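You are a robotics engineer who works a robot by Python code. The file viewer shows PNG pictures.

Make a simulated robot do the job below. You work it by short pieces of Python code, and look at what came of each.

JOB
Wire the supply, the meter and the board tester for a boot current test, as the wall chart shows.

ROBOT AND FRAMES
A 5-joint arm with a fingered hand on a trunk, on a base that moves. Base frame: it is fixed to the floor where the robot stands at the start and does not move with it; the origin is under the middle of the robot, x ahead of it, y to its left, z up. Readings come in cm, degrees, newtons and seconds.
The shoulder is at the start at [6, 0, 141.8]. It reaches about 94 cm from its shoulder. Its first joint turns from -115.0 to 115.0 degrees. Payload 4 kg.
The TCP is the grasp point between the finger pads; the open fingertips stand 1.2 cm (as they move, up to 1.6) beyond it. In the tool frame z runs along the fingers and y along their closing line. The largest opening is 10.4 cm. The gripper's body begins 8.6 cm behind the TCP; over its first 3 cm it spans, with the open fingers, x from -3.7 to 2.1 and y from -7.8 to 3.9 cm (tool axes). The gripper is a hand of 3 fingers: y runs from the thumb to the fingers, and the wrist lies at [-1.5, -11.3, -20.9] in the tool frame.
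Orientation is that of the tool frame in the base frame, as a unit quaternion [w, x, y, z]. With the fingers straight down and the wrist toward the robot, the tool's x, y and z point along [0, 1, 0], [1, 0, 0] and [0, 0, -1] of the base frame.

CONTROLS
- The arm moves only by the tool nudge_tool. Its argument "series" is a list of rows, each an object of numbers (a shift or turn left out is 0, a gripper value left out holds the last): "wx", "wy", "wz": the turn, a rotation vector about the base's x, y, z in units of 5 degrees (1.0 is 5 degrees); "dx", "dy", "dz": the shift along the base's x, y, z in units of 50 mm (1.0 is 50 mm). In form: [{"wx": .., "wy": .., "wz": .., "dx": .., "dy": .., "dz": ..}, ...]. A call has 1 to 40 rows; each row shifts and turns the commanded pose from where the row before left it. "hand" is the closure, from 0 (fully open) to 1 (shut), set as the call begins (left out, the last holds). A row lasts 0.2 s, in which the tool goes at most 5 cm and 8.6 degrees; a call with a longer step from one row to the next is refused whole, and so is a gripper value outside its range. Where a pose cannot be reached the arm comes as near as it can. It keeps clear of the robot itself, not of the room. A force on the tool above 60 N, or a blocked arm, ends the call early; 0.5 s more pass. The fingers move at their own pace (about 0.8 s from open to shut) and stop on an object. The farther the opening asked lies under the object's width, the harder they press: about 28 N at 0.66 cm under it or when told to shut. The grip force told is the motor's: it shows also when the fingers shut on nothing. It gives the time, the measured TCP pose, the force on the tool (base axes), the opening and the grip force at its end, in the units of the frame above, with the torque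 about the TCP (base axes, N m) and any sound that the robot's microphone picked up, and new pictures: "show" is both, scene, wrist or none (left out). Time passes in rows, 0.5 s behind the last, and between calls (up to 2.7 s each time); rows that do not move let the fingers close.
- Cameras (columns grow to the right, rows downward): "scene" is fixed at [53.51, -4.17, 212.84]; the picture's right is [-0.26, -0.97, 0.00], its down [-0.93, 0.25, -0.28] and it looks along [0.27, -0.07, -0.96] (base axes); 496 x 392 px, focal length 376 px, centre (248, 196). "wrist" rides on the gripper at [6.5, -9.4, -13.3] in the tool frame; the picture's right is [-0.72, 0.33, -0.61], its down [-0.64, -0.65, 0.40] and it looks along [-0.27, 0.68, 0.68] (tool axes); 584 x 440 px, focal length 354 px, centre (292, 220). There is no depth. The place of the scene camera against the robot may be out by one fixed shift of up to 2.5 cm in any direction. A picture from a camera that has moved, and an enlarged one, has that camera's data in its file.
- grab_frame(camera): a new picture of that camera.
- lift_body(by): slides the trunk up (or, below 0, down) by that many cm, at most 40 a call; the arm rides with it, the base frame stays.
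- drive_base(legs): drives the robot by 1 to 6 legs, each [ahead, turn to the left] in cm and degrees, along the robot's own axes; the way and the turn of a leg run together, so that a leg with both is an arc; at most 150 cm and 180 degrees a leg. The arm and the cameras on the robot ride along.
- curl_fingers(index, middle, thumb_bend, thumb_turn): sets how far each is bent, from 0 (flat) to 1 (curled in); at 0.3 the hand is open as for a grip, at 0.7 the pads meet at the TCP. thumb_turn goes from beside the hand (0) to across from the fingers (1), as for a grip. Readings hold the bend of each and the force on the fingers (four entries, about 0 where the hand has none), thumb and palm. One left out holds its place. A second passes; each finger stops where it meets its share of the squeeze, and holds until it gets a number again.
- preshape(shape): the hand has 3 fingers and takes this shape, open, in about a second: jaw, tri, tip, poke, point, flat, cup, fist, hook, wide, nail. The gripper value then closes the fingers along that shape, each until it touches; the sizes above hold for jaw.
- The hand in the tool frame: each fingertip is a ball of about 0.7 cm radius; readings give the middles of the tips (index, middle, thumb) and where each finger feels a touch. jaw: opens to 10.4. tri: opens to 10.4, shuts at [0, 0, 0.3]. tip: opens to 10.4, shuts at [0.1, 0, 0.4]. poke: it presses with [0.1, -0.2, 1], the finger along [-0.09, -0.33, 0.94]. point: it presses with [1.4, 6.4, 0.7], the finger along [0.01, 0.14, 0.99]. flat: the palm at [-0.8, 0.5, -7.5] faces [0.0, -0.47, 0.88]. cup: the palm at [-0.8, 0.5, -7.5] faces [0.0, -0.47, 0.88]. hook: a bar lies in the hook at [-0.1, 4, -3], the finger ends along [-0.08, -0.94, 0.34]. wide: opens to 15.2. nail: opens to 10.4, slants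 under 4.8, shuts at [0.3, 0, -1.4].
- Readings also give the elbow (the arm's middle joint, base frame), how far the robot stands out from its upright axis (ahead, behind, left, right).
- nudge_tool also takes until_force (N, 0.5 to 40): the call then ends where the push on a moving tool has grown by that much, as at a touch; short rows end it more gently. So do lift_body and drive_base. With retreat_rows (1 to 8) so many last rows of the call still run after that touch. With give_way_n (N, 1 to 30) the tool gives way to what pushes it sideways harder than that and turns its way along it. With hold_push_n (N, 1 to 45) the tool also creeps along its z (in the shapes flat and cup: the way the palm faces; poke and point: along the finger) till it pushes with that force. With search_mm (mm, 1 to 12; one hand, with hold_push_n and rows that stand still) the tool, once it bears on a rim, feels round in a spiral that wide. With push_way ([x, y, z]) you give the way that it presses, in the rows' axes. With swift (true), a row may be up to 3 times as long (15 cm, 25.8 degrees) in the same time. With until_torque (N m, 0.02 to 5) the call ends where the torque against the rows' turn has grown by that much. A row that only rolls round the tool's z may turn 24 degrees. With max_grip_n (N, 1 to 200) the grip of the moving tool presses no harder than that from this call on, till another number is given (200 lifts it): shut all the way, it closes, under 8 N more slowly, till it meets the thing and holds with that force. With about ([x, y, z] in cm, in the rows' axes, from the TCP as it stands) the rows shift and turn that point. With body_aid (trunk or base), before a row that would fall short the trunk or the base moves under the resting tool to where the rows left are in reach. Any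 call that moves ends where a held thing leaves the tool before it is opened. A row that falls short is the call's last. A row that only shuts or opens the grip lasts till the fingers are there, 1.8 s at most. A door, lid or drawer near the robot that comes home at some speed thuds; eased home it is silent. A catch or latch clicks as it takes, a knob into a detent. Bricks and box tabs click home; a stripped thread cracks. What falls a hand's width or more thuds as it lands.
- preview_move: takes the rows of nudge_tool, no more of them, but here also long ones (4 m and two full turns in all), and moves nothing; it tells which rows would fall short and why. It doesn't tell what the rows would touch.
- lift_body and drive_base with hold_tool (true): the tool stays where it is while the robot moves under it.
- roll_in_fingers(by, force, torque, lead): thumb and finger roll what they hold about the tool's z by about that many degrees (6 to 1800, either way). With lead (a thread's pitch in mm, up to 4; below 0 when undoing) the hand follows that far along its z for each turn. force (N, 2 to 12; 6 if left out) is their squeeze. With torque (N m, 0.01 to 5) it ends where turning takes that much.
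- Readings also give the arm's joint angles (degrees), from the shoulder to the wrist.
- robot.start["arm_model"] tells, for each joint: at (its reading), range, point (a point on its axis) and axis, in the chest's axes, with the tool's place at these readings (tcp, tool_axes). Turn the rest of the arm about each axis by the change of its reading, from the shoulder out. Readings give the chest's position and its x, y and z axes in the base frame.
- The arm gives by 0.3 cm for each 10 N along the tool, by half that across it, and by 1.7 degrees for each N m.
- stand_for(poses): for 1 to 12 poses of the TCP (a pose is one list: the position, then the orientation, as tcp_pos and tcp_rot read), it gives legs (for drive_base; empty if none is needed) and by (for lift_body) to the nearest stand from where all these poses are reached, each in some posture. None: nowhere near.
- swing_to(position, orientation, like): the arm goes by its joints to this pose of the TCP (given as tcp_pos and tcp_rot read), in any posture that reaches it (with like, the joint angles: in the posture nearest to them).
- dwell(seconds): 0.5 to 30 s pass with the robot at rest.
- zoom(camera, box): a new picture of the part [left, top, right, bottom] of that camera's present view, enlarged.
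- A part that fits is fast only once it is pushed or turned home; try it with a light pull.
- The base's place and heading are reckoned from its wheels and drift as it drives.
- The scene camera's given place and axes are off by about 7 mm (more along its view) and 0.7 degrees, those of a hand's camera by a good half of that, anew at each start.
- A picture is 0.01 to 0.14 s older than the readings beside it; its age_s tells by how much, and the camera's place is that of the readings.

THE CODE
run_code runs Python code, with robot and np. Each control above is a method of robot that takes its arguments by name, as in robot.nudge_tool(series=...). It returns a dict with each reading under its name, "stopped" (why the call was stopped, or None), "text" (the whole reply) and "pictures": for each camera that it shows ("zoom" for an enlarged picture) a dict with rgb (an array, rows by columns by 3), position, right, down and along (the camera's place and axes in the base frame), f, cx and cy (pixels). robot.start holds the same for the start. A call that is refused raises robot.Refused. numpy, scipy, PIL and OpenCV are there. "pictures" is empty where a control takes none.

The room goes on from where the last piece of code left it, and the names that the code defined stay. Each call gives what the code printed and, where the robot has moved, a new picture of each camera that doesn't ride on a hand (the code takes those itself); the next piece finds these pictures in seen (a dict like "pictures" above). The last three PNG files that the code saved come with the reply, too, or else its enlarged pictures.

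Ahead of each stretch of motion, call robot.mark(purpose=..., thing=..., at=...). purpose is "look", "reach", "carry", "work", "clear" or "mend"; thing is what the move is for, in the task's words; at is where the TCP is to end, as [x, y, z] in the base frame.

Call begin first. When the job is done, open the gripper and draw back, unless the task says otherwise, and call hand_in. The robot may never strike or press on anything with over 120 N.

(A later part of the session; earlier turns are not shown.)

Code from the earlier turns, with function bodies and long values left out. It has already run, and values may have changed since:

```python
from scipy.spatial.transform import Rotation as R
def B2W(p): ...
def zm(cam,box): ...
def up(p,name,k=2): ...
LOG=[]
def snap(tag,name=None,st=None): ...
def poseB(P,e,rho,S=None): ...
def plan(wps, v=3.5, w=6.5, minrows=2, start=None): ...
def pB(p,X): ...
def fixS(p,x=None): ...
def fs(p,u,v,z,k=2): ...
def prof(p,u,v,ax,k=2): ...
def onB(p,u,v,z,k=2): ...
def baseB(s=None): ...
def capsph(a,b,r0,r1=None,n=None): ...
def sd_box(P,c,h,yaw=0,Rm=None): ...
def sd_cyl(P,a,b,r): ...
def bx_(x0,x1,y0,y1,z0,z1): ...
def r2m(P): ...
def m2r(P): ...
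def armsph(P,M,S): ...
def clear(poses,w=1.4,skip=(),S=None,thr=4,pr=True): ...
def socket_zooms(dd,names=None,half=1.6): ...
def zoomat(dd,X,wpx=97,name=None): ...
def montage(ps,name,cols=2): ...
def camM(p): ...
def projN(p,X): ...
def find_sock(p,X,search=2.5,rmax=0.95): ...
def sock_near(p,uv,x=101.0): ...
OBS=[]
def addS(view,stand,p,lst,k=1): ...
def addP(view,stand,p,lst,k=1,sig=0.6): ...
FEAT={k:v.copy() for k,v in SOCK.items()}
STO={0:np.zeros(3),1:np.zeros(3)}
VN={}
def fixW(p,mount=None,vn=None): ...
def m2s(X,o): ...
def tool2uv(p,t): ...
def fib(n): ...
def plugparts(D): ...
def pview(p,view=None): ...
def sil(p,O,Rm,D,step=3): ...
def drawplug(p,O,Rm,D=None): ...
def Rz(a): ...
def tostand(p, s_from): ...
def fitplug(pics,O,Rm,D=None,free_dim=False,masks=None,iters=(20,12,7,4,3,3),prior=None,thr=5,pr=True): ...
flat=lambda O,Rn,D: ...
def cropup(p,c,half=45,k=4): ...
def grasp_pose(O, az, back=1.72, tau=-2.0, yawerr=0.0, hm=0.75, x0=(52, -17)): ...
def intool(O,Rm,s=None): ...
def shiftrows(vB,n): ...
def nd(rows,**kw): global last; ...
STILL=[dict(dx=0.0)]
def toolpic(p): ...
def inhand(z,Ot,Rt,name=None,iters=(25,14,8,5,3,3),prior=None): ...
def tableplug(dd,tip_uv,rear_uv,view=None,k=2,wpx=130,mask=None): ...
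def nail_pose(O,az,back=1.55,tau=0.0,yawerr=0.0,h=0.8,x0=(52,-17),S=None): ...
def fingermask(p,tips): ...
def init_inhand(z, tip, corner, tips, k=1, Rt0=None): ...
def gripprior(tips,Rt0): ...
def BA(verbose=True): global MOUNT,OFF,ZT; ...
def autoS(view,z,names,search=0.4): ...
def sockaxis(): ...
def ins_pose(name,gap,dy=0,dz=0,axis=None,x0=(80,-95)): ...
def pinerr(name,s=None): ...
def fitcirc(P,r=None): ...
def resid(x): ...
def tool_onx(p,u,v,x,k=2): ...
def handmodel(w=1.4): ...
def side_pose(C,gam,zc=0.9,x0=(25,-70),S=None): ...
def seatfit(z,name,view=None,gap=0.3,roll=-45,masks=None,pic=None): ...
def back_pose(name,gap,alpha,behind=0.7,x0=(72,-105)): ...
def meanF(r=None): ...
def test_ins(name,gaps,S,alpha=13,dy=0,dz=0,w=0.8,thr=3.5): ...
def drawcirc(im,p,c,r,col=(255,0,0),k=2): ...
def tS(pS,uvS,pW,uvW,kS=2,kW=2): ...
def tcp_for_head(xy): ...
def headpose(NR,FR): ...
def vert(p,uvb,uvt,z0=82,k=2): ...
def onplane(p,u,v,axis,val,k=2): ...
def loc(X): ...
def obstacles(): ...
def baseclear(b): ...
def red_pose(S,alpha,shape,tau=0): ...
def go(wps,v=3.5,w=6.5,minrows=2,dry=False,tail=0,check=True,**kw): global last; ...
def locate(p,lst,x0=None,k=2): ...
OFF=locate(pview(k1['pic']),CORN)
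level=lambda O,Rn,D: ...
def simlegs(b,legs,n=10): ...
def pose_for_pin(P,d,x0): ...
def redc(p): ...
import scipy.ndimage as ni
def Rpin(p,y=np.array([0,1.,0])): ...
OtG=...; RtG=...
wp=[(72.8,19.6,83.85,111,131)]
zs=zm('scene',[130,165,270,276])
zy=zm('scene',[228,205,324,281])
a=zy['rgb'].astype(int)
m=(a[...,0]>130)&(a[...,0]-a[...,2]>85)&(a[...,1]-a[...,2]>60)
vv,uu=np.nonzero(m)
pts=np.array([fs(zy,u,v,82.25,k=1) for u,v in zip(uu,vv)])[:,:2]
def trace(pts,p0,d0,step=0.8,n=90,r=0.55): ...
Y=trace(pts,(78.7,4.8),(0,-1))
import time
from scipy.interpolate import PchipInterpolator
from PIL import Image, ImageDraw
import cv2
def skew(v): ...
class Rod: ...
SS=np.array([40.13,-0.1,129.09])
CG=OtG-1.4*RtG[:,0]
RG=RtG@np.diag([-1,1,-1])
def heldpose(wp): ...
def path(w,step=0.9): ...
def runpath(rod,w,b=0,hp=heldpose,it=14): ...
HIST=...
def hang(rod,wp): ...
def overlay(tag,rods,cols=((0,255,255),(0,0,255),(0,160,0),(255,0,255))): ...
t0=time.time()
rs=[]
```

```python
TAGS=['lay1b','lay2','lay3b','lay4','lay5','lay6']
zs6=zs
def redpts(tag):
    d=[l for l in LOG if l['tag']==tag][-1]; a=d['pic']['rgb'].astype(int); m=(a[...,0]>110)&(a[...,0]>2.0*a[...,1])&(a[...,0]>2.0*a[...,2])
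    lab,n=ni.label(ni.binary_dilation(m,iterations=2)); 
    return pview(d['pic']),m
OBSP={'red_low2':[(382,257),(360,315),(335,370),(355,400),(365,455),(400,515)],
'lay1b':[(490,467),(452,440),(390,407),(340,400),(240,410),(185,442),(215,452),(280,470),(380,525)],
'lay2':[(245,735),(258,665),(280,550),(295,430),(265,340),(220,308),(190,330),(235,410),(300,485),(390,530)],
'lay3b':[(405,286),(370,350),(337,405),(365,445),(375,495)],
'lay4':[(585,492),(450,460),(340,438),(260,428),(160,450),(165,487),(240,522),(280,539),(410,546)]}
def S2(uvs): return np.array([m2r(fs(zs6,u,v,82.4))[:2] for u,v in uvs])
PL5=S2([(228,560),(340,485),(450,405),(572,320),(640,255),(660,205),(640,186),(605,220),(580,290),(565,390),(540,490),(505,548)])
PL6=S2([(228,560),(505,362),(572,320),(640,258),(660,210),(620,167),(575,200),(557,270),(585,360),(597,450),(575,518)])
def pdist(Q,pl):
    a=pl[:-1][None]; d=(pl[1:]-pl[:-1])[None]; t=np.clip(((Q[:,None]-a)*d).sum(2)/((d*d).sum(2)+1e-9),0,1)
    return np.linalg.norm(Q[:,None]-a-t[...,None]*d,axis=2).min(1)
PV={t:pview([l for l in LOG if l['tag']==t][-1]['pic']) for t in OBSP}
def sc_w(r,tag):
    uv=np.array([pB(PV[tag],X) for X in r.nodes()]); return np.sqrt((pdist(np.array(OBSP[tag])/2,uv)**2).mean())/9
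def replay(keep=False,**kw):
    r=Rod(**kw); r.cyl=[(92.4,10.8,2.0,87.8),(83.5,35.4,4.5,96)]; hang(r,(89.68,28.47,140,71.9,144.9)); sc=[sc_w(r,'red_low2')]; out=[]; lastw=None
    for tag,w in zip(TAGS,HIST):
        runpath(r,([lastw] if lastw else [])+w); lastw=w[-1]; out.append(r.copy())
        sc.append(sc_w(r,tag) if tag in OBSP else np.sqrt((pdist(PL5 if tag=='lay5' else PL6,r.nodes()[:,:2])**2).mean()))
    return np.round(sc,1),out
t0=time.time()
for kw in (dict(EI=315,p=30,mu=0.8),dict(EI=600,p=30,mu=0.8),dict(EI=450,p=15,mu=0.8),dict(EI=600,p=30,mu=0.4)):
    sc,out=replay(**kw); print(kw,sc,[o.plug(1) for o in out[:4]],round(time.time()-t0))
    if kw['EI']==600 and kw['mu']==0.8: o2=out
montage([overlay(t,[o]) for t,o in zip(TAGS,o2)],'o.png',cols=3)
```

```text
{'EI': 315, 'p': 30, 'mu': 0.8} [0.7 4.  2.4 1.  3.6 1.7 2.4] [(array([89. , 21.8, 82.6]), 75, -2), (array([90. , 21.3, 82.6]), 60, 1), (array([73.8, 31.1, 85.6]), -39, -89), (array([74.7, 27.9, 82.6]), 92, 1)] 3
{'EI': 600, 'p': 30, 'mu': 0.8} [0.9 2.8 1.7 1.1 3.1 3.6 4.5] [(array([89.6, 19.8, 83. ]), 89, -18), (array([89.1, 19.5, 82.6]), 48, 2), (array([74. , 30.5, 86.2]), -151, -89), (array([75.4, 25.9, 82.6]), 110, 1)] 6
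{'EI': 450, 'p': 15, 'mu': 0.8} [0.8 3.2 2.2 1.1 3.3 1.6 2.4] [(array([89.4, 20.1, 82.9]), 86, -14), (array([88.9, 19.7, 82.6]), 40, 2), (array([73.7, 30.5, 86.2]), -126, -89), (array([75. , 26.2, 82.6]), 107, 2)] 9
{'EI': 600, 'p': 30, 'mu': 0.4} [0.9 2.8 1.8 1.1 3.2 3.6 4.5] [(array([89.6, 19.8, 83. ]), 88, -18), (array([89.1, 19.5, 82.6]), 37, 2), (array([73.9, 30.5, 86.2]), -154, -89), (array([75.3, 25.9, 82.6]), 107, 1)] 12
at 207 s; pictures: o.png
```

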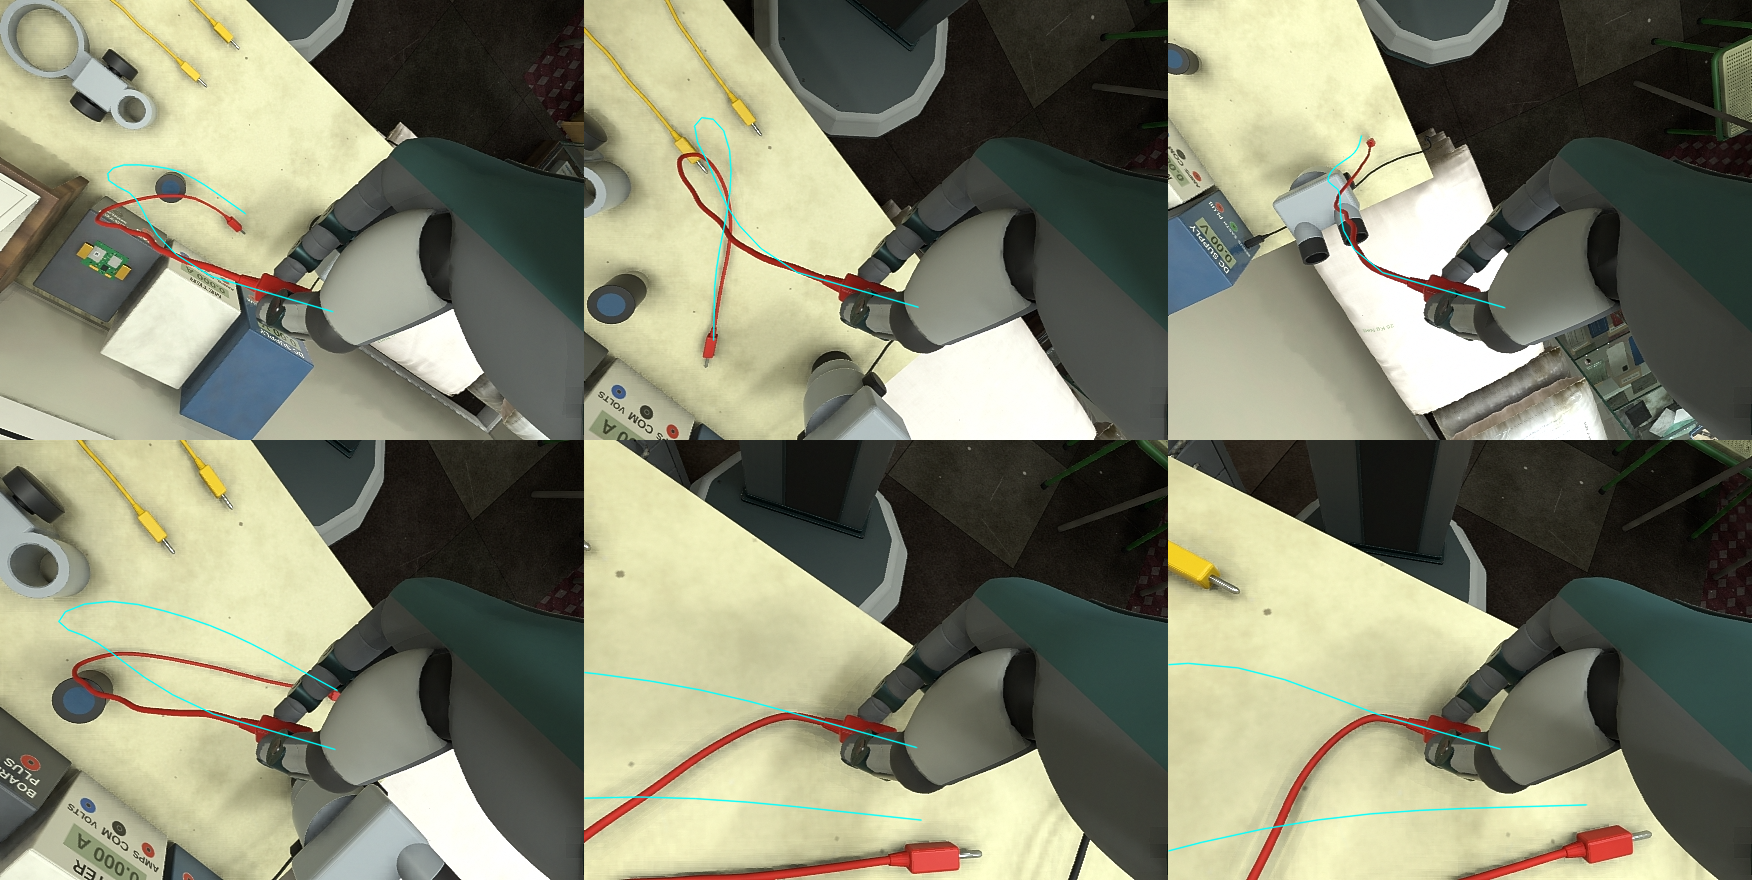

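```python
rng=np.random.default_rng(0); RES=[]
def tryk(kw):
    try: sc,out=replay(**kw)
    except Exception as ex: return
    az=[out[0].plug(1)[1]-89,out[1].plug(1)[1]-47,out[3].plug(1)[1]-122]
    tot=float(np.sum(sc)+np.abs(az).sum()/15); RES.append((tot,kw,sc,az))
t0=time.time()
while time.time()-t0<75:
    tryk(dict(EI=round(rng.uniform(200,650)),p=round(rng.uniform(8,50)),mu=round(rng.uniform(0.4,1.2),2),L=round(rng.uniform(59,62),1),phi=round(rng.uniform(-40,30)),f=round(rng.uniform(0.9,1.3),2)))
for r in sorted(RES,key=lambda r:r[0])[:10]: print(round(r[0],1),r[1:])
```

```text
16.4 ({'EI': 600, 'p': 17, 'mu': 0.5, 'L': 59.9, 'phi': 1, 'f': 1.12}, array([1.1, 2.9, 1.9, 1.4, 3.3, 1.4, 2.4]), [-3, -12, -15])
16.8 ({'EI': 487, 'p': 19, 'mu': 0.43, 'L': 59.0, 'phi': 17, 'f': 1.27}, array([0.7, 2.9, 2.1, 1. , 3. , 1.7, 2.7]), [-6, -16, -18])
17.0 ({'EI': 564, 'p': 32, 'mu': 0.63, 'L': 60.2, 'phi': 17, 'f': 1.15}, array([0.6, 2.6, 1.4, 1.7, 3.2, 2.3, 3.3]), [-2, 0, -27])
18.0 ({'EI': 627, 'p': 27, 'mu': 1.01, 'L': 60.5, 'phi': -3, 'f': 1.21}, array([0.9, 2.8, 1.5, 1.9, 3.3, 2.4, 3.3]), [0, 3, -25])
18.0 ({'EI': 541, 'p': 30, 'mu': 1.14, 'L': 59.2, 'phi': 19, 'f': 0.93}, array([0.6, 2.6, 1.4, 1. , 3.1, 3.3, 4.2]), [2, 12, -13])
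18.4 ({'EI': 335, 'p': 26, 'mu': 0.42, 'L': 59.4, 'phi': 7, 'f': 1.16}, array([0.6, 3.7, 2.5, 1. , 3.4, 1.7, 2.4]), [-16, -2, -29])
18.5 ({'EI': 586, 'p': 9, 'mu': 0.98, 'L': 59.5, 'phi': 20, 'f': 1.12}, array([1.3, 3.1, 2.1, 1.5, 3.1, 2. , 2.9]), [-6, -15, -17])
22.5 ({'EI': 632, 'p': 24, 'mu': 0.84, 'L': 60.8, 'phi': 19, 'f': 0.96}, array([0.9, 2.7, 1.3, 2.7, 3.3, 3.5, 4.8]), [-3, 1, -45])
24.1 ({'EI': 382, 'p': 16, 'mu': 0.47, 'L': 60.7, 'phi': -19, 'f': 1.17}, array([0.7, 3.8, 2.7, 2. , 3.5, 3.2, 4.3]), [-14, -4, -40])
24.9 ({'EI': 561, 'p': 47, 'mu': 0.61, 'L': 60.6, 'phi': -9, 'f': 1.27}, array([0.7, 3. , 1.6, 2.4, 3.9, 3.8, 5.2]), [0, 10, -54])
at 207 s; pictures: none, as the robot has not moved
```

```python
_solve0=Rod.solve
import types,re
src_pin=None
def solve_pin(s,it=25,c=0.03):
    # optional soft tie of the free pin tip, done through the friction anchor
    if getattr(s,'tie',None) is None: return _solve0(s,it,c)
    tip=s.nodes()[-1]; d=np.array(s.tie)-tip[:2]; n=np.linalg.norm(d)
    if n>0.05 and tip[2]<83.2:
        d=d*min(1,0.8/n); nd_=s.nodes(); Lc=nd_[-1]-nd_[1]; w=np.cross(Lc,np.r_[d,0])/(Lc@Lc)
        s.Rs[1:]=R.from_rotvec(w).as_matrix()@s.Rs[1:]
    return _solve0(s,it,c)
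Rod.solve=solve_pin
def replay2(**kw):
    r=Rod(**kw); r.cyl=[(92.4,10.8,2.0,87.8),(83.5,35.4,4.5,96)]; hang(r,(89.68,28.47,140,71.9,144.9)); sc=[sc_w(r,'red_low2')]; out=[]
    h=HIST
    r.tie=(92.4,24.9); runpath(r,h[0][:5]); r.tie=None; runpath(r,h[0][4:]); out.append(r.copy()); sc.append(sc_w(r,'lay1b'))
    runpath(r,[h[0][-1]]+h[1]); out.append(r.copy()); sc.append(sc_w(r,'lay2'))
    hang(r,(69.5,34.5,139,75,150)); r.tie=(72.7,32.5); runpath(r,[(69.5,34.5,139,75,150),h[2][-1]]); r.solve(30); r.solve(30); out.append(r.copy()); sc.append(sc_w(r,'lay3b'))
    r.tie=(72.8,32.2); runpath(r,[h[2][-1]]+h[3][:2]); r.tie=None; runpath(r,h[3][1:]); out.append(r.copy()); sc.append(sc_w(r,'lay4'))
    for i,PL in ((4,PL5),(5,PL6)):
        runpath(r,[h[i-1][-1]]+h[i]); out.append(r.copy()); sc.append(np.sqrt((pdist(PL,r.nodes()[:,:2])**2).mean()))
    return np.round(sc,1),out
replay=replay2; RES=[]; t0=time.time()
while time.time()-t0<85:
    tryk(dict(EI=round(rng.uniform(250,750)),p=round(rng.uniform(10,50)),mu=round(rng.uniform(0.4,1.2),2),L=round(rng.uniform(58,61),1),phi=round(rng.uniform(-15,35)),f=round(rng.uniform(0.9,1.25),2)))
for r in sorted(RES,key=lambda r:r[0])[:10]: print(round(r[0],1),r[1:])
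best=sorted(RES,key=lambda r:r[0])[0][1]; sc,out=replay(**best)
montage([overlay(t,[o]) for t,o in zip(TAGS,out)],'o.png',cols=3)
```

```text
11.9 ({'EI': 622, 'p': 44, 'mu': 0.51, 'L': 60.1, 'phi': 26, 'f': 1.24}, array([0.5, 2.4, 0.9, 0.6, 2.9, 1. , 1.5]), [-13, -2, -16])
11.9 ({'EI': 687, 'p': 29, 'mu': 1.13, 'L': 60.3, 'phi': 31, 'f': 0.94}, array([0.9, 2.3, 0.9, 0.7, 2.7, 1. , 1.5]), [-10, 5, -14])
12.3 ({'EI': 690, 'p': 42, 'mu': 0.93, 'L': 60.9, 'phi': 31, 'f': 1.16}, array([0.7, 2.2, 0.9, 0.8, 2.7, 1. , 1.7]), [-12, 7, -15])
12.5 ({'EI': 539, 'p': 34, 'mu': 1.17, 'L': 58.2, 'phi': 10, 'f': 1.16}, array([0.6, 2.7, 1. , 0.9, 3.2, 0.9, 1.4]), [-12, 3, -12])
13.0 ({'EI': 510, 'p': 27, 'mu': 0.43, 'L': 58.6, 'phi': 32, 'f': 0.96}, array([0.6, 2.7, 1. , 0.8, 3. , 1. , 1.4]), [-14, -7, -17])
13.2 ({'EI': 672, 'p': 27, 'mu': 1.18, 'L': 60.9, 'phi': 10, 'f': 1.16}, array([1. , 2.7, 1. , 1. , 2.8, 1. , 1.7]), [-13, 2, -15])
13.3 ({'EI': 698, 'p': 33, 'mu': 0.43, 'L': 60.1, 'phi': 13, 'f': 1.19}, array([0.9, 2.7, 1. , 1. , 2.8, 0.9, 1.5]), [-15, -7, -15])
13.3 ({'EI': 707, 'p': 29, 'mu': 1.09, 'L': 60.1, 'phi': 0, 'f': 1.17}, array([1.1, 2.7, 0.9, 1.2, 3.1, 0.9, 1.6]), [-13, 1, -13])
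13.7 ({'EI': 680, 'p': 20, 'mu': 0.51, 'L': 60.0, 'phi': 21, 'f': 0.96}, array([1.2, 2.6, 0.9, 1.2, 3. , 0.8, 1.5]), [-13, -8, -16])
13.7 ({'EI': 587, 'p': 23, 'mu': 0.97, 'L': 59.4, 'phi': 10, 'f': 1.18}, array([0.9, 2.8, 1.1, 1. , 3. , 1. , 1.6]), [-15, -5, -15])
at 207 s; pictures: o.png
```

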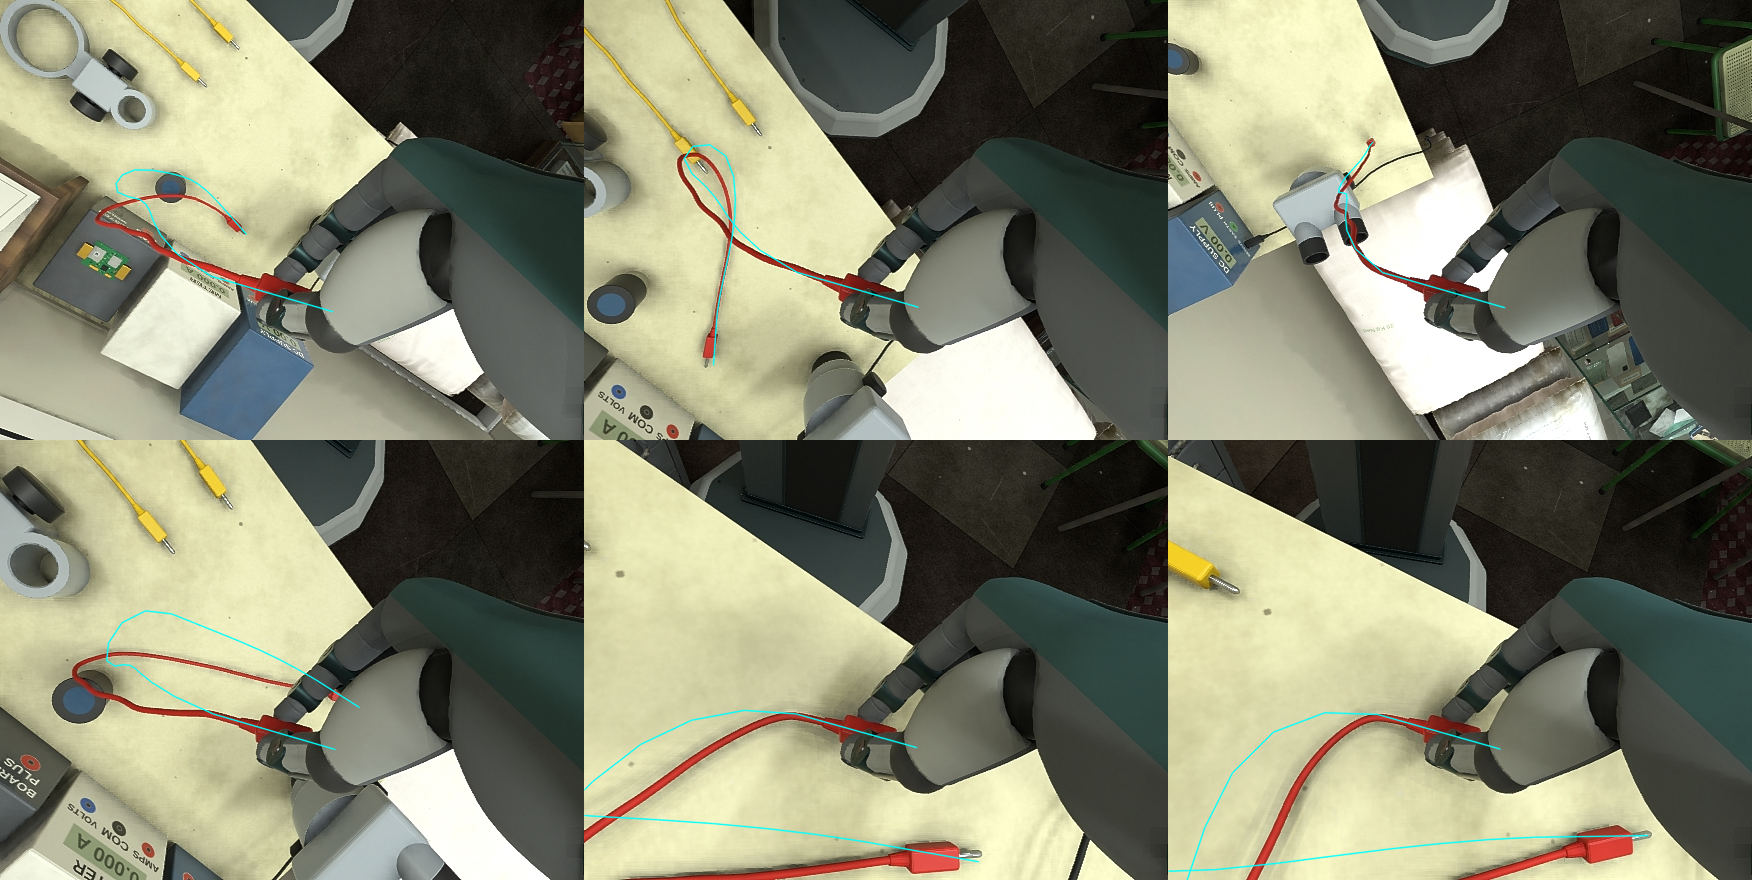

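```python
def from_planar(rod,pl,Rg=None,sign=-1):
    # pl: polyline from tip of body 0 to tip of last body; sign -1: body z down (fold turns clockwise)
    d=np.r_[0,np.cumsum(np.linalg.norm(np.diff(pl,axis=0),axis=1))]; sn=np.r_[0,np.cumsum(rod.l)]
    sn2=sn.copy(); sn2[1:-1]=sn[1]+(sn[1:-1]-sn[1])*(d[-1]-2*sn[1])/(sn[-1]-2*sn[1]); sn2[-1]=d[-1]
    from scipy.interpolate import CubicSpline
    X=PchipInterpolator(d,pl)(sn2); t=np.diff(X,axis=0); t/=np.linalg.norm(t,axis=1)[:,None]
    Rs=np.array([np.c_[np.r_[q,0],np.cross([0,0,sign],np.r_[q,0]),[0,0,sign]] for q in t])
    # undo the rest-plane roll so the fold axis is vertical
    ax=R.from_matrix(rod.rest[rod.nb//2]).as_rotvec(); ph=np.arctan2(ax[1],ax[2]); Rs=Rs@R.from_euler('x',ph).as_matrix()
    if Rg is not None:
        tw=R.from_matrix(Rs[0].T@Rg).as_rotvec()[0]
        for j in range(8): Rs[j]=Rs[j]@R.from_euler('x',tw*(1-j/8)).as_matrix()
    rod.Rs=Rs; rod.r0=np.r_[X[0],82.75]; 
    if hasattr(rod,'Nf'): del rod.Nf
    return d[-1]
ENS=[dict(EI=622,p=44,mu=0.5,phi=26,f=1.2),dict(EI=539,p=34,mu=1.1,phi=10,f=1.15),dict(EI=400,p=22,mu=0.8,phi=25,f=1.0),dict(EI=300,p=25,mu=1.0,phi=25,f=1.1)]
W0=(72.8,19.6,84.0,111,131); Pg,Rg=heldpose(W0)
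pl6=np.r_[[(Pg-3*Rg[:,0])[:2]],[(Pg+2.7*Rg[:,0])[:2]],PL6[::-1]]
R0=[]
for kw in ENS:
    r=Rod(L=58.8,**kw); r.cyl=[(92.4,10.8,2.0,87.8),(83.5,35.4,4.5,96),(87,1.2,2.4,87.5)]; Lm=from_planar(r,pl6,Rg); r.hold={0:(Pg,Rg)}
    for _ in range(3): r.solve(30)
    R0.append(r); q=r.copy(); q.hold={}
    for _ in range(6): q.solve(30)
    print(round(Lm,1),'fit',round(np.sqrt((pdist(PL6,r.nodes()[:,:2])**2).mean()),2),'held',r.plug(0),'released',q.plug(0),q.plug(1))
def topview(sets,name='o.png',sc=11,extra=None):
    ims=[]
    for rods in sets:
        im=np.full((42*sc,52*sc,3),245,np.uint8); T=lambda P:np.c_[(44-P[:,1])*sc,(104-P[:,0])*sc]
        cv2.line(im,(0,int((104-65.2)*sc)),(52*sc,int((104-65.2)*sc)),(0,0,0),1); cv2.line(im,(0,int(4*sc)),(52*sc,int(4*sc)),(0,0,0),1)
        for n in ('MINUS','PLUS','AMPS','COM','TP','TM'): cv2.circle(im,tuple(T(m2r(FEAT[n])[None])[0].astype(int)),4,(200,0,0),-1)
        for cx,cy,cr,ct in rods[0].cyl: cv2.circle(im,tuple(T(np.array([[cx,cy]]))[0].astype(int)),int(cr*sc),(120,120,120),1)
        for r,c in zip(rods,((220,0,0),(0,0,255),(0,160,0),(200,0,200),(0,160,160))):
            nd_=r.nodes(); uv=np.round(T(nd_)).astype(np.int32); cv2.polylines(im,[uv],False,c,1,cv2.LINE_AA)
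            cv2.line(im,tuple(uv[0]),tuple(uv[1]),c,3); cv2.line(im,tuple(uv[-1]),tuple(uv[-2]),c,2)
            for q,z in zip(uv,nd_[:,2]):
                if z>83.5: cv2.circle(im,tuple(q),int(1+min(6,(z-82)/3)),c,1)
        if extra is not None: cv2.polylines(im,[np.round(T(extra)).astype(np.int32)],False,(0,0,0),1)
        ims.append(im)
    montage(ims,name,cols=3)
def rho_for(P,az,e):
    from scipy.optimize import brentq
    f=lambda r:(np.degrees(np.arctan2(*(poseB(np.array(P,float),e,r,SS)@RtG[:,0])[[1,0]]))-az+180)%360-180
    return round(brentq(f,40,200))
def W(x,y,z,e,az): return (x,y,z,e,rho_for((x,y,z),az,e))
cands={'high':[W(75,21,93,100,92),W(80,22,100,92,85),W(85,23,95,95,80),W(88,25,87,100,82),W(88.5,25.5,84,105,82)],
'low':[W(74,24,87,105,100),W(80,25,89,100,90),W(86,25,88,100,82),W(89,25.5,84,105,80)]}
sets=[R0]
for n,w in cands.items():
    out=[];out2=[]
    for r in R0:
        q=r.copy(); runpath(q,[W0]+w); out.append(q.copy()); q.hold={}
        for _ in range(6): q.solve(30)
        out2.append(q); print(n,'G',q.plug(0),'F',q.plug(1))
    sets+=[out,out2]
topview(sets,extra=pl6)
```

```text
58.2 fit 0.78 held (array([73.1, 19.6, 83.3]), 100, -6) released (array([72. , 20.1, 82.6]), 118, 1) (array([74.5, 29. , 82.6]), 124, 2)
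58.2 fit 0.65 held (array([73.1, 19.6, 83.3]), 100, -6) released (array([73.2, 19.6, 82.6]), 101, 1) (array([74.6, 29.1, 82.6]), 123, 2)
58.2 fit 0.59 held (array([73.1, 19.6, 83.3]), 100, -6) released (array([72.3, 19.5, 82.7]), 112, 2) (array([74.5, 29. , 82.6]), 124, 2)
58.2 fit 0.56 held (array([73.1, 19.6, 83.3]), 100, -6) released (array([72.3, 19.4, 82.6]), 108, 2) (array([74.5, 29. , 82.6]), 124, 1)
high G (array([89. , 25.4, 82.6]), 85, 1) F (array([74.6, 29. , 82.6]), 120, 1)
high G (array([89. , 25.6, 82.6]), 29, 1) F (array([74.6, 29. , 82.6]), 123, 2)
high G (array([89.2, 25.7, 82.7]), 29, 3) F (array([74.5, 29. , 82.6]), 124, 2)
high G (array([89.6, 24.7, 82.6]), 23, 1) F (array([74.5, 29. , 82.6]), 124, 2)
low G (array([89.5, 25.4, 82.6]), 82, 1) F (array([74.6, 29. , 82.6]), 119, 1)
low G (array([89.5, 25.6, 82.6]), 27, 1) F (array([74.6, 29. , 82.6]), 123, 2)
low G (array([89.8, 25.4, 82.7]), 19, 3) F (array([74.5, 29. , 82.6]), 124, 2)
low G (array([90. , 24.7, 82.6]), 23, 1) F (array([74.5, 29. , 82.6]), 124, 2)
at 207 s; pictures: o.png
```

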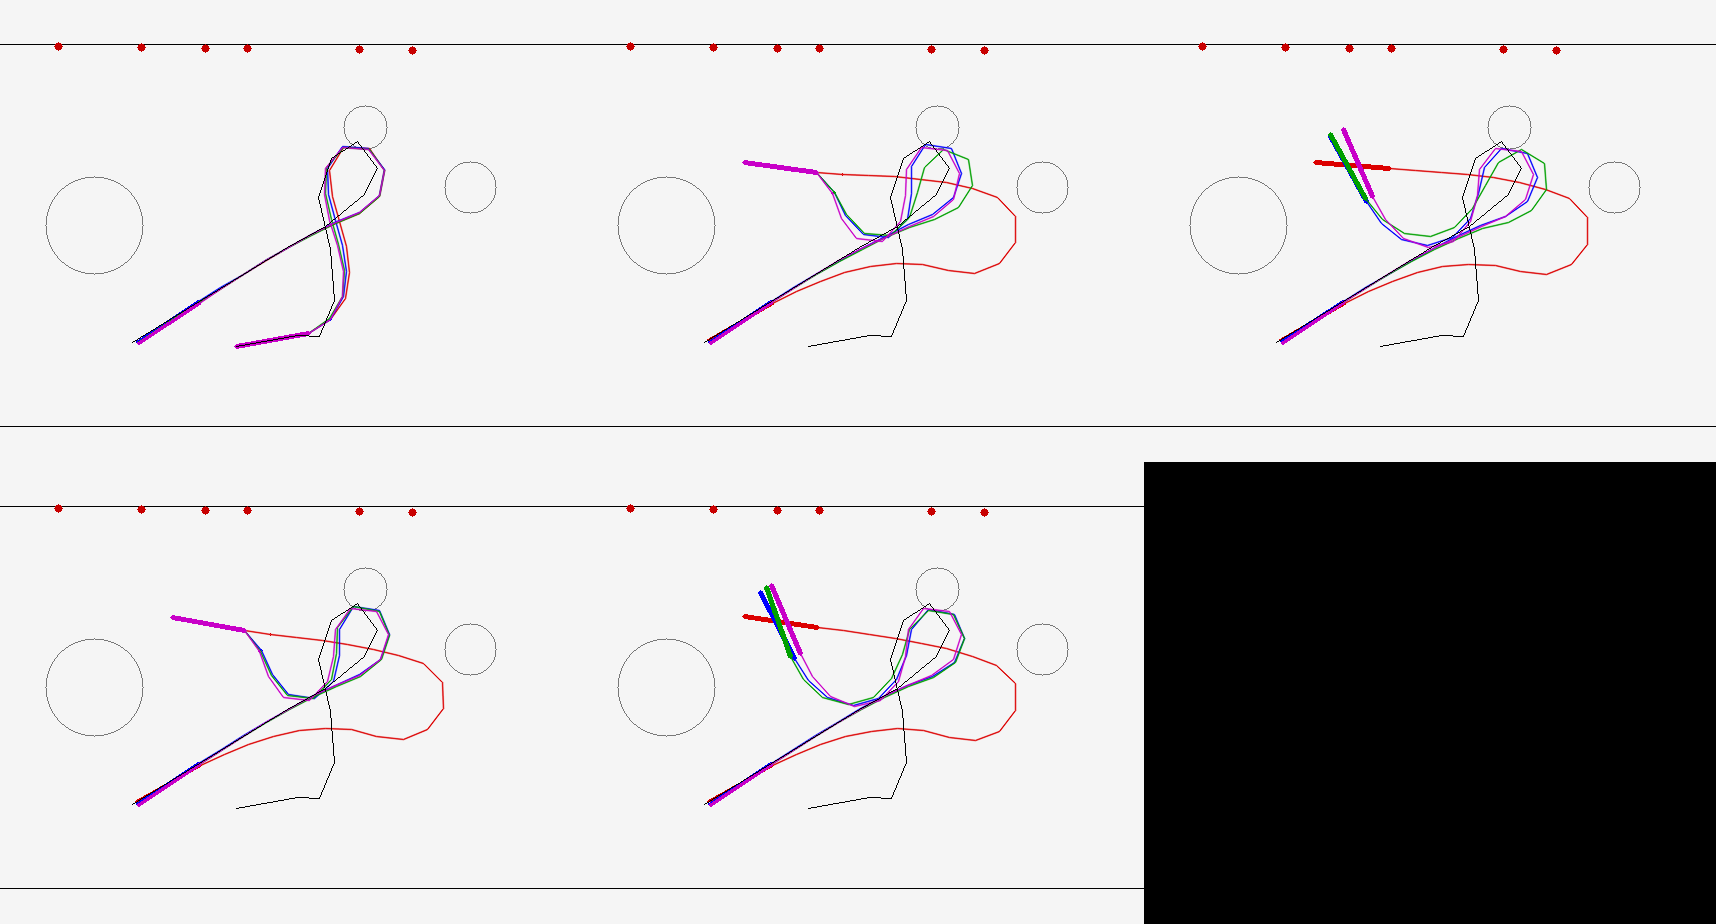

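```python
robot.mark(purpose='clear',thing='red lead',at=list(B2W(np.array([72.8,19.6,89.0]))))
wp=[(72.9,19.6,87.3,109,127),(72.8,19.4,91,82,62),(72.6,19.2,89.5,53,-18)]
clear(plan(wp,v=2.0,w=8)[0],w=2.3)
go(wp,v=2.0,w=8,dry=True)
nd(STILL*2,hand=0.78)
go(wp,v=2.0,w=8)
dd=snap('relG','w.png')
zs=zm('scene',[130,165,270,276]); up(zs,'z.png',2)
```

```text
clear {'table': (0.9, 'index', 0)} n 25
25 every row is in reach
t 208.7 stop None P [72.77 19.63 84.  ] er [111.1 130.9] F [ 0.28  0.15 -0.2 ] T [0.   0.   0.01] w 2.58 g 0.1 q [-15.9, 65.7, 0.0, 99.4, 0.0, 36.1, -130.8] Sz 129.09
    mean force: [0.15, -0.02, -0.03] | finger forces: [0.0, 0.0, 0.0, 0.1, 0.1, 0.0] | joints allow a turn about the tool's z of: [0.0, 0.0]
t 214.3 stop None P [72.6 19.3 89.4] er [ 52.7 -18. ] F [ 0.04 -0.2  -0.2 ] T [-0.03 -0.01 -0.02] w 2.58 g 0.2 q [-6.1, 55.4, 0.0, 137.9, 0.0, -50.7, 18.0] Sz 129.09
   err [-0.   0.1 -0.1] [ 0.23 -0.21  0.16]
    finger forces: [0.1, 0.0, 0.1, 0.1, 0.1, 0.1] | joints allow a turn about the tool's z of: [0.0, 0.0]
at 214 s; pictures: scene, w.png, z.png
```

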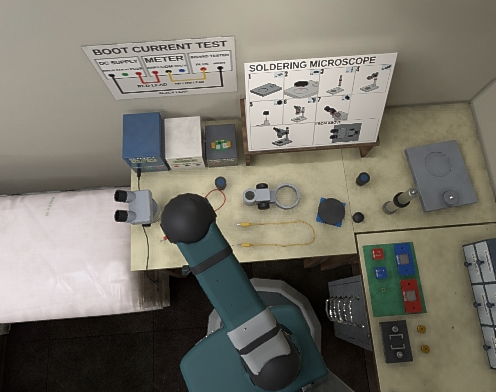

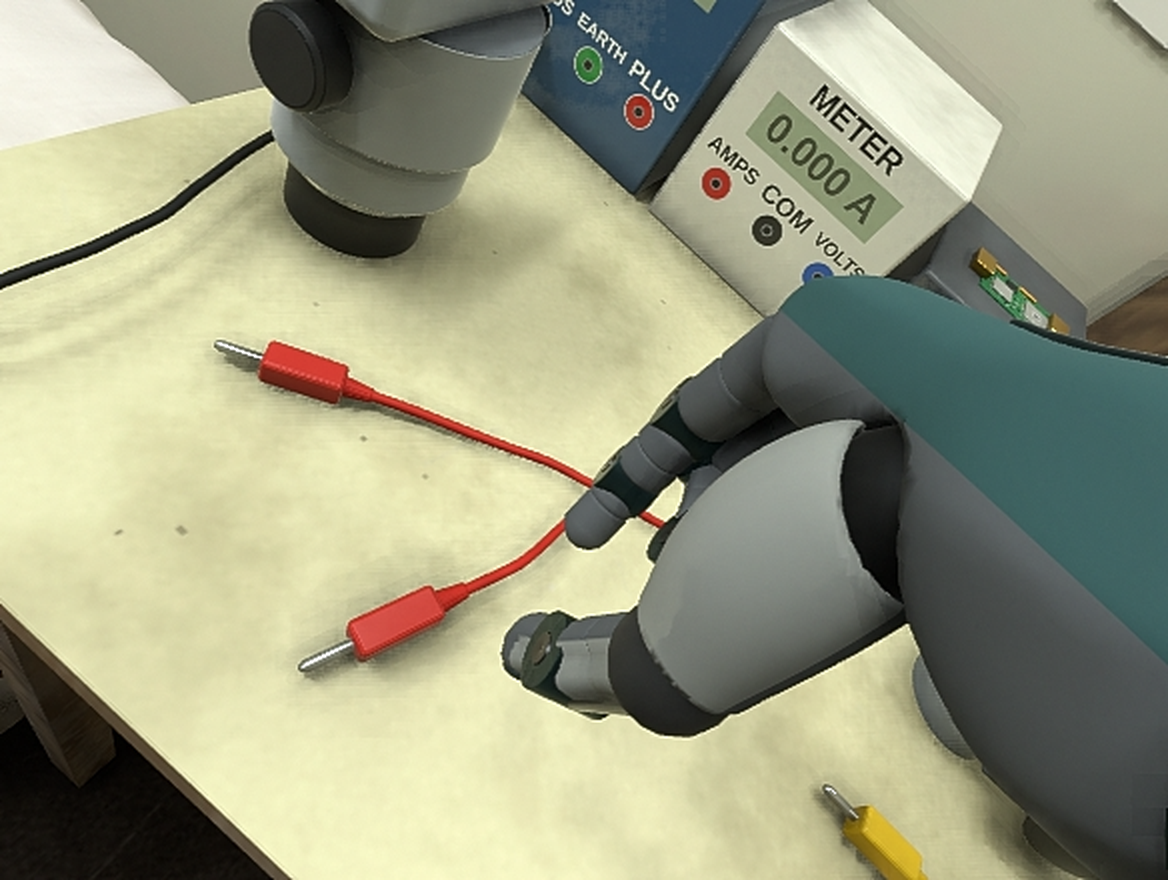

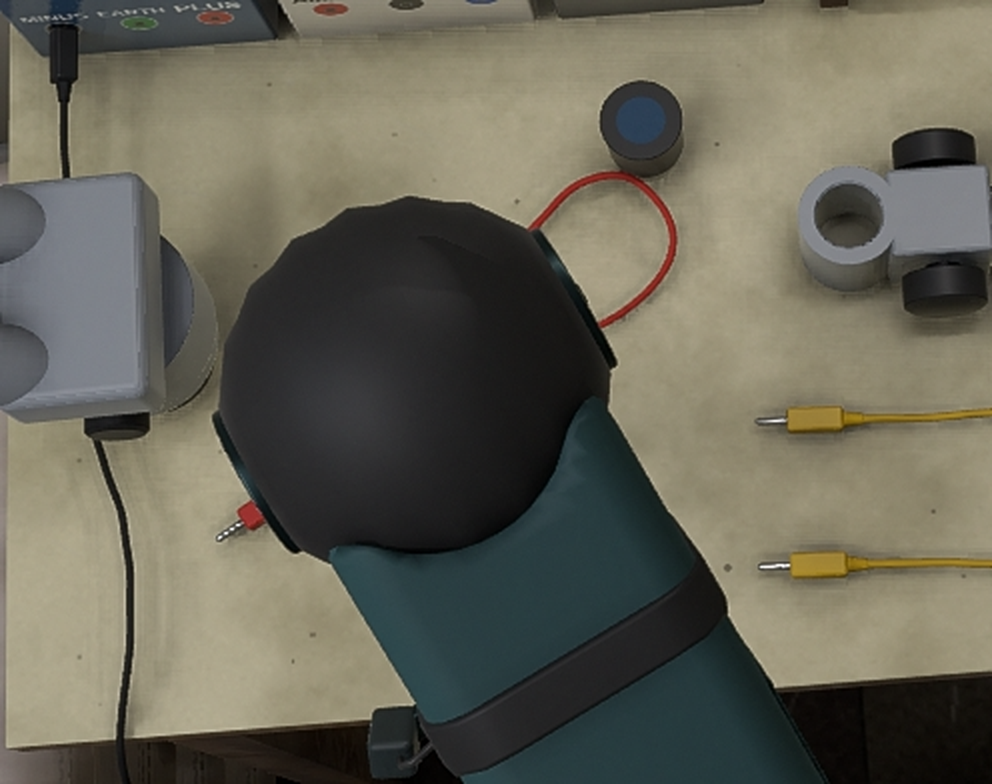

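```python
dd=snap('relG2','w.png')
pw=pview(dd['pic'])
for n,a,b in (('F',(217,345),(372,396)),('G',(301,668),(466,590))):
    A=onB(pw,*a,82.65);B=onB(pw,*b,82.65); print(n,np.round(A,2),np.round(B,2),np.degrees(np.arctan2(*(A-B)[[1,0]])))
print([np.round(onB(pw,u,v,82.25),1).tolist() for u,v in ((525,562),(565,522),(460,432),(550,462),(592,484),(665,525))])
z=zoomat(dd,m2r((FEAT['PLUS']+FEAT['AMPS'])/2),wpx=170,name='z.png')
for n in ('EARTH','PLUS','AMPS','COM','VOLTS'): print(n,np.round(2*np.array(pB(pw,m2r(FEAT[n]))),1))
print(OBS[-1][:4] if isinstance(OBS[-1],(list,tuple)) else OBS[-1].keys(), len(OBS), list(VN.keys()))
```

```text
F [74.04 32.71 82.65] [76.81 28.23 82.65] 121.74401442461975
G [68.56 22.87 82.65] [73.8  20.96 82.65] 159.9001530644204
[[76.4, 20.1, 82.2], [78.9, 19.9, 82.2], [78.6, 25.2, 82.2], [80.6, 22.0, 82.2], [81.3, 20.1, 82.2], [82.4, 16.7, 82.2]]
EARTH [597.5  74.2]
PLUS [647.9 121.4]
AMPS [724.9 194. ]
COM [775.9 241.8]
VOLTS [827.  289.6]
('h5', 2, 'TP', {'position': array([72.21, 21.1 , 95.52]), 'right': array([-0.46, -0.71, -0.54]), 'down': array([-0.18,  0.67, -0.72]), 'along': array([ 0.87, -0.24, -0.43]), 'f': 2130.3, 'cx': -331.1, 'cy': 1174.3, 'age_s': 0.035, 'rgb': array([[[108, 113, 104],
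        [107, 111, 104],
        [107, 110, 104],
        ...,
        [ 52,  56,  54],
        [ 50,  55,  53],
        [ 51,  56,  53]],

       [[106, 110, 102],
        [107, 110, 104],
        [107, 110, 104],
        ...,
        [ 48,  51,  49],
        [ 48,  51,  48],
        [ 49,  52,  48]],

       [[106, 110, 103],
        [107, 110, 104],
        [106, 109, 103],
        ...,
        [ 48,  50,  46],
        [ 70,  71,  67],
        [ 85,  86,  81]],

       ...,

       [[ 58,  80, 118],
        [ 58,  79, 118],
        [ 61,  82, 122],
        ...,
        [196, 193, 152],
        [195, 193, 152],
        [194, 193, 152]],

       [[ 62,  80, 107],
        [ 63,  81, 109],
        [ 59,  78, 106],
        ...,
        [198, 195, 154],
        [197, 195, 153],
        [197, 195, 155]],

       [[ 97, 110, 123],
        [ 96, 109, 124],
        [ 89, 102, 118],
        ...,
        [201, 198, 156],
        [200, 197, 156],
        [199, 196, 155]]], shape=(440, 584, 3), dtype=uint8)}) 78 ['d', 'd2', 'd3', 'd6', 'e1', 'e2', 'w0', 'e3', 'e5', 'e9', 'f1', 'f2', 'f6', 'f8', 'h1', 'h5']
at 214 s; pictures: w.png, z.png
```

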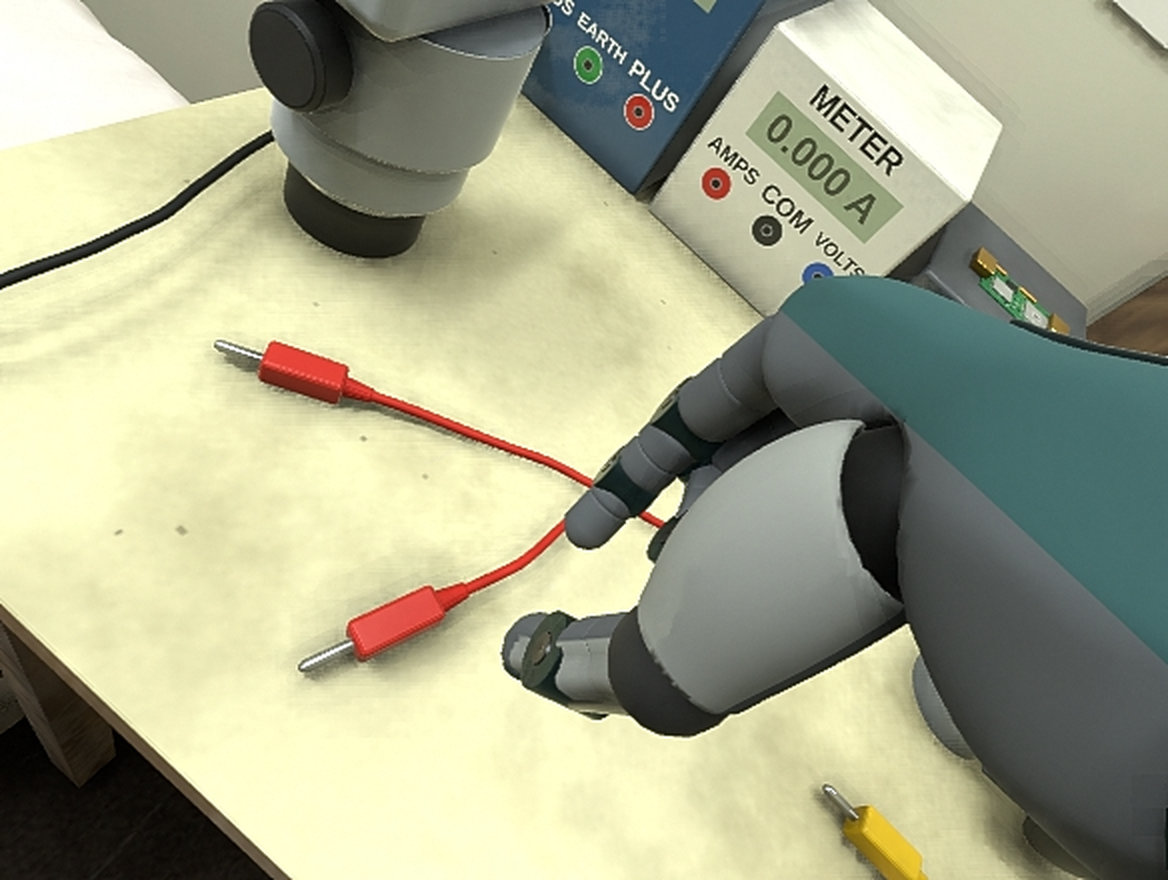

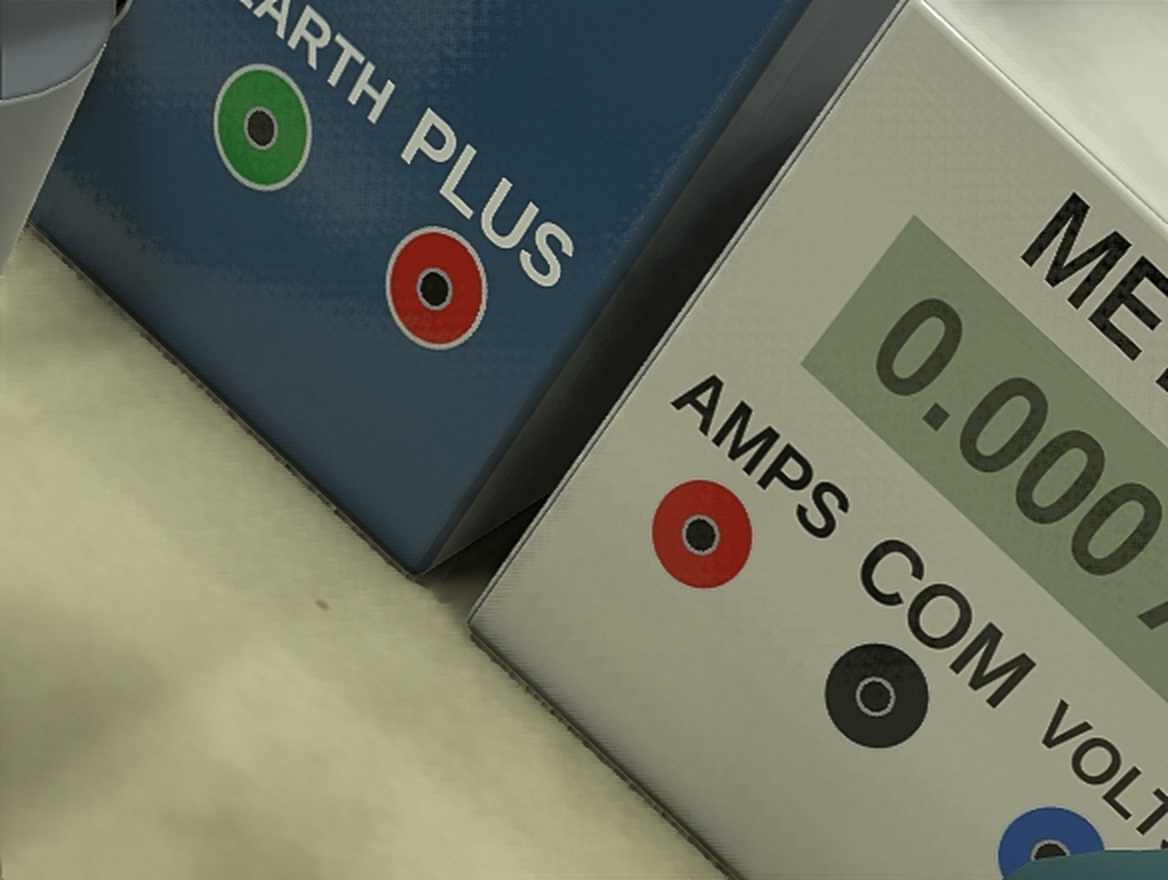

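```python
zsR=zs; zR=z; ddR=dd
# stand offset from the sockets (first guess by hand, then bundle adjust)
pz=pview(zR)
hand={'EARTH':(261,128),'PLUS':(435,288),'AMPS':(701,535),'COM':(876,695)}
from scipy.optimize import least_squares
O0=OFF.copy()
def res_(x):
    global OFF
    OFF=np.r_[x,O0[2]]; return np.concatenate([np.array(pB(pz,m2r(FEAT[n])))-np.array(uv)/2 for n,uv in hand.items()])
s_=least_squares(res_,O0[:2]); OFF=np.r_[s_.x,O0[2]]; STO[4]=OFF.copy(); print(OFF,np.round(s_.fun,1))
autoS('r1',zR,['EARTH','PLUS','AMPS','COM'],search=0.6)
BA(); print(OFF)
```

```text
[-0.91 -0.21 -0.75] [ 1.2 -1.6  0.4 -0.6 -0.6  0.2 -0.8  1.9]
r1 EARTH [130.83  64.13] 700 [-0.   -0.06]
r1 PLUS [217.64 144.46] 850 [-0.01 -0.03]
r1 AMPS [350.41 267.53] 629 [-0.01  0.01]
r1 COM [437.72 348.4 ] 740 [0.01 0.04]
rms 0.31 bad []
mount [ 0.26 -0.31 -0.34  0.33  0.15  0.19] sd [0.05 0.05 0.05 0.07 0.07 0.09]
stand [-0.65 -0.35  0.05]
{'AMPS': [99.91, 26.09, 86.16], 'COM': [99.94, 22.29, 86.15], 'EARTH': [99.9, 35.69, 86.15], 'MINUS': [99.88, 39.49, 86.15], 'PLUS': [99.92, 31.89, 86.15], 'TM': [100.0, 7.3, 86.16], 'TP': [99.98, 12.1, 86.15], 'VOLTS': [99.96, 18.49, 86.15]} table z 81.97
max view noise [0.05 0.06 0.04 0.07 0.15 0.11]
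[-0.65 -0.35  0.05]
at 214 s; pictures: none, as the robot has not moved
```

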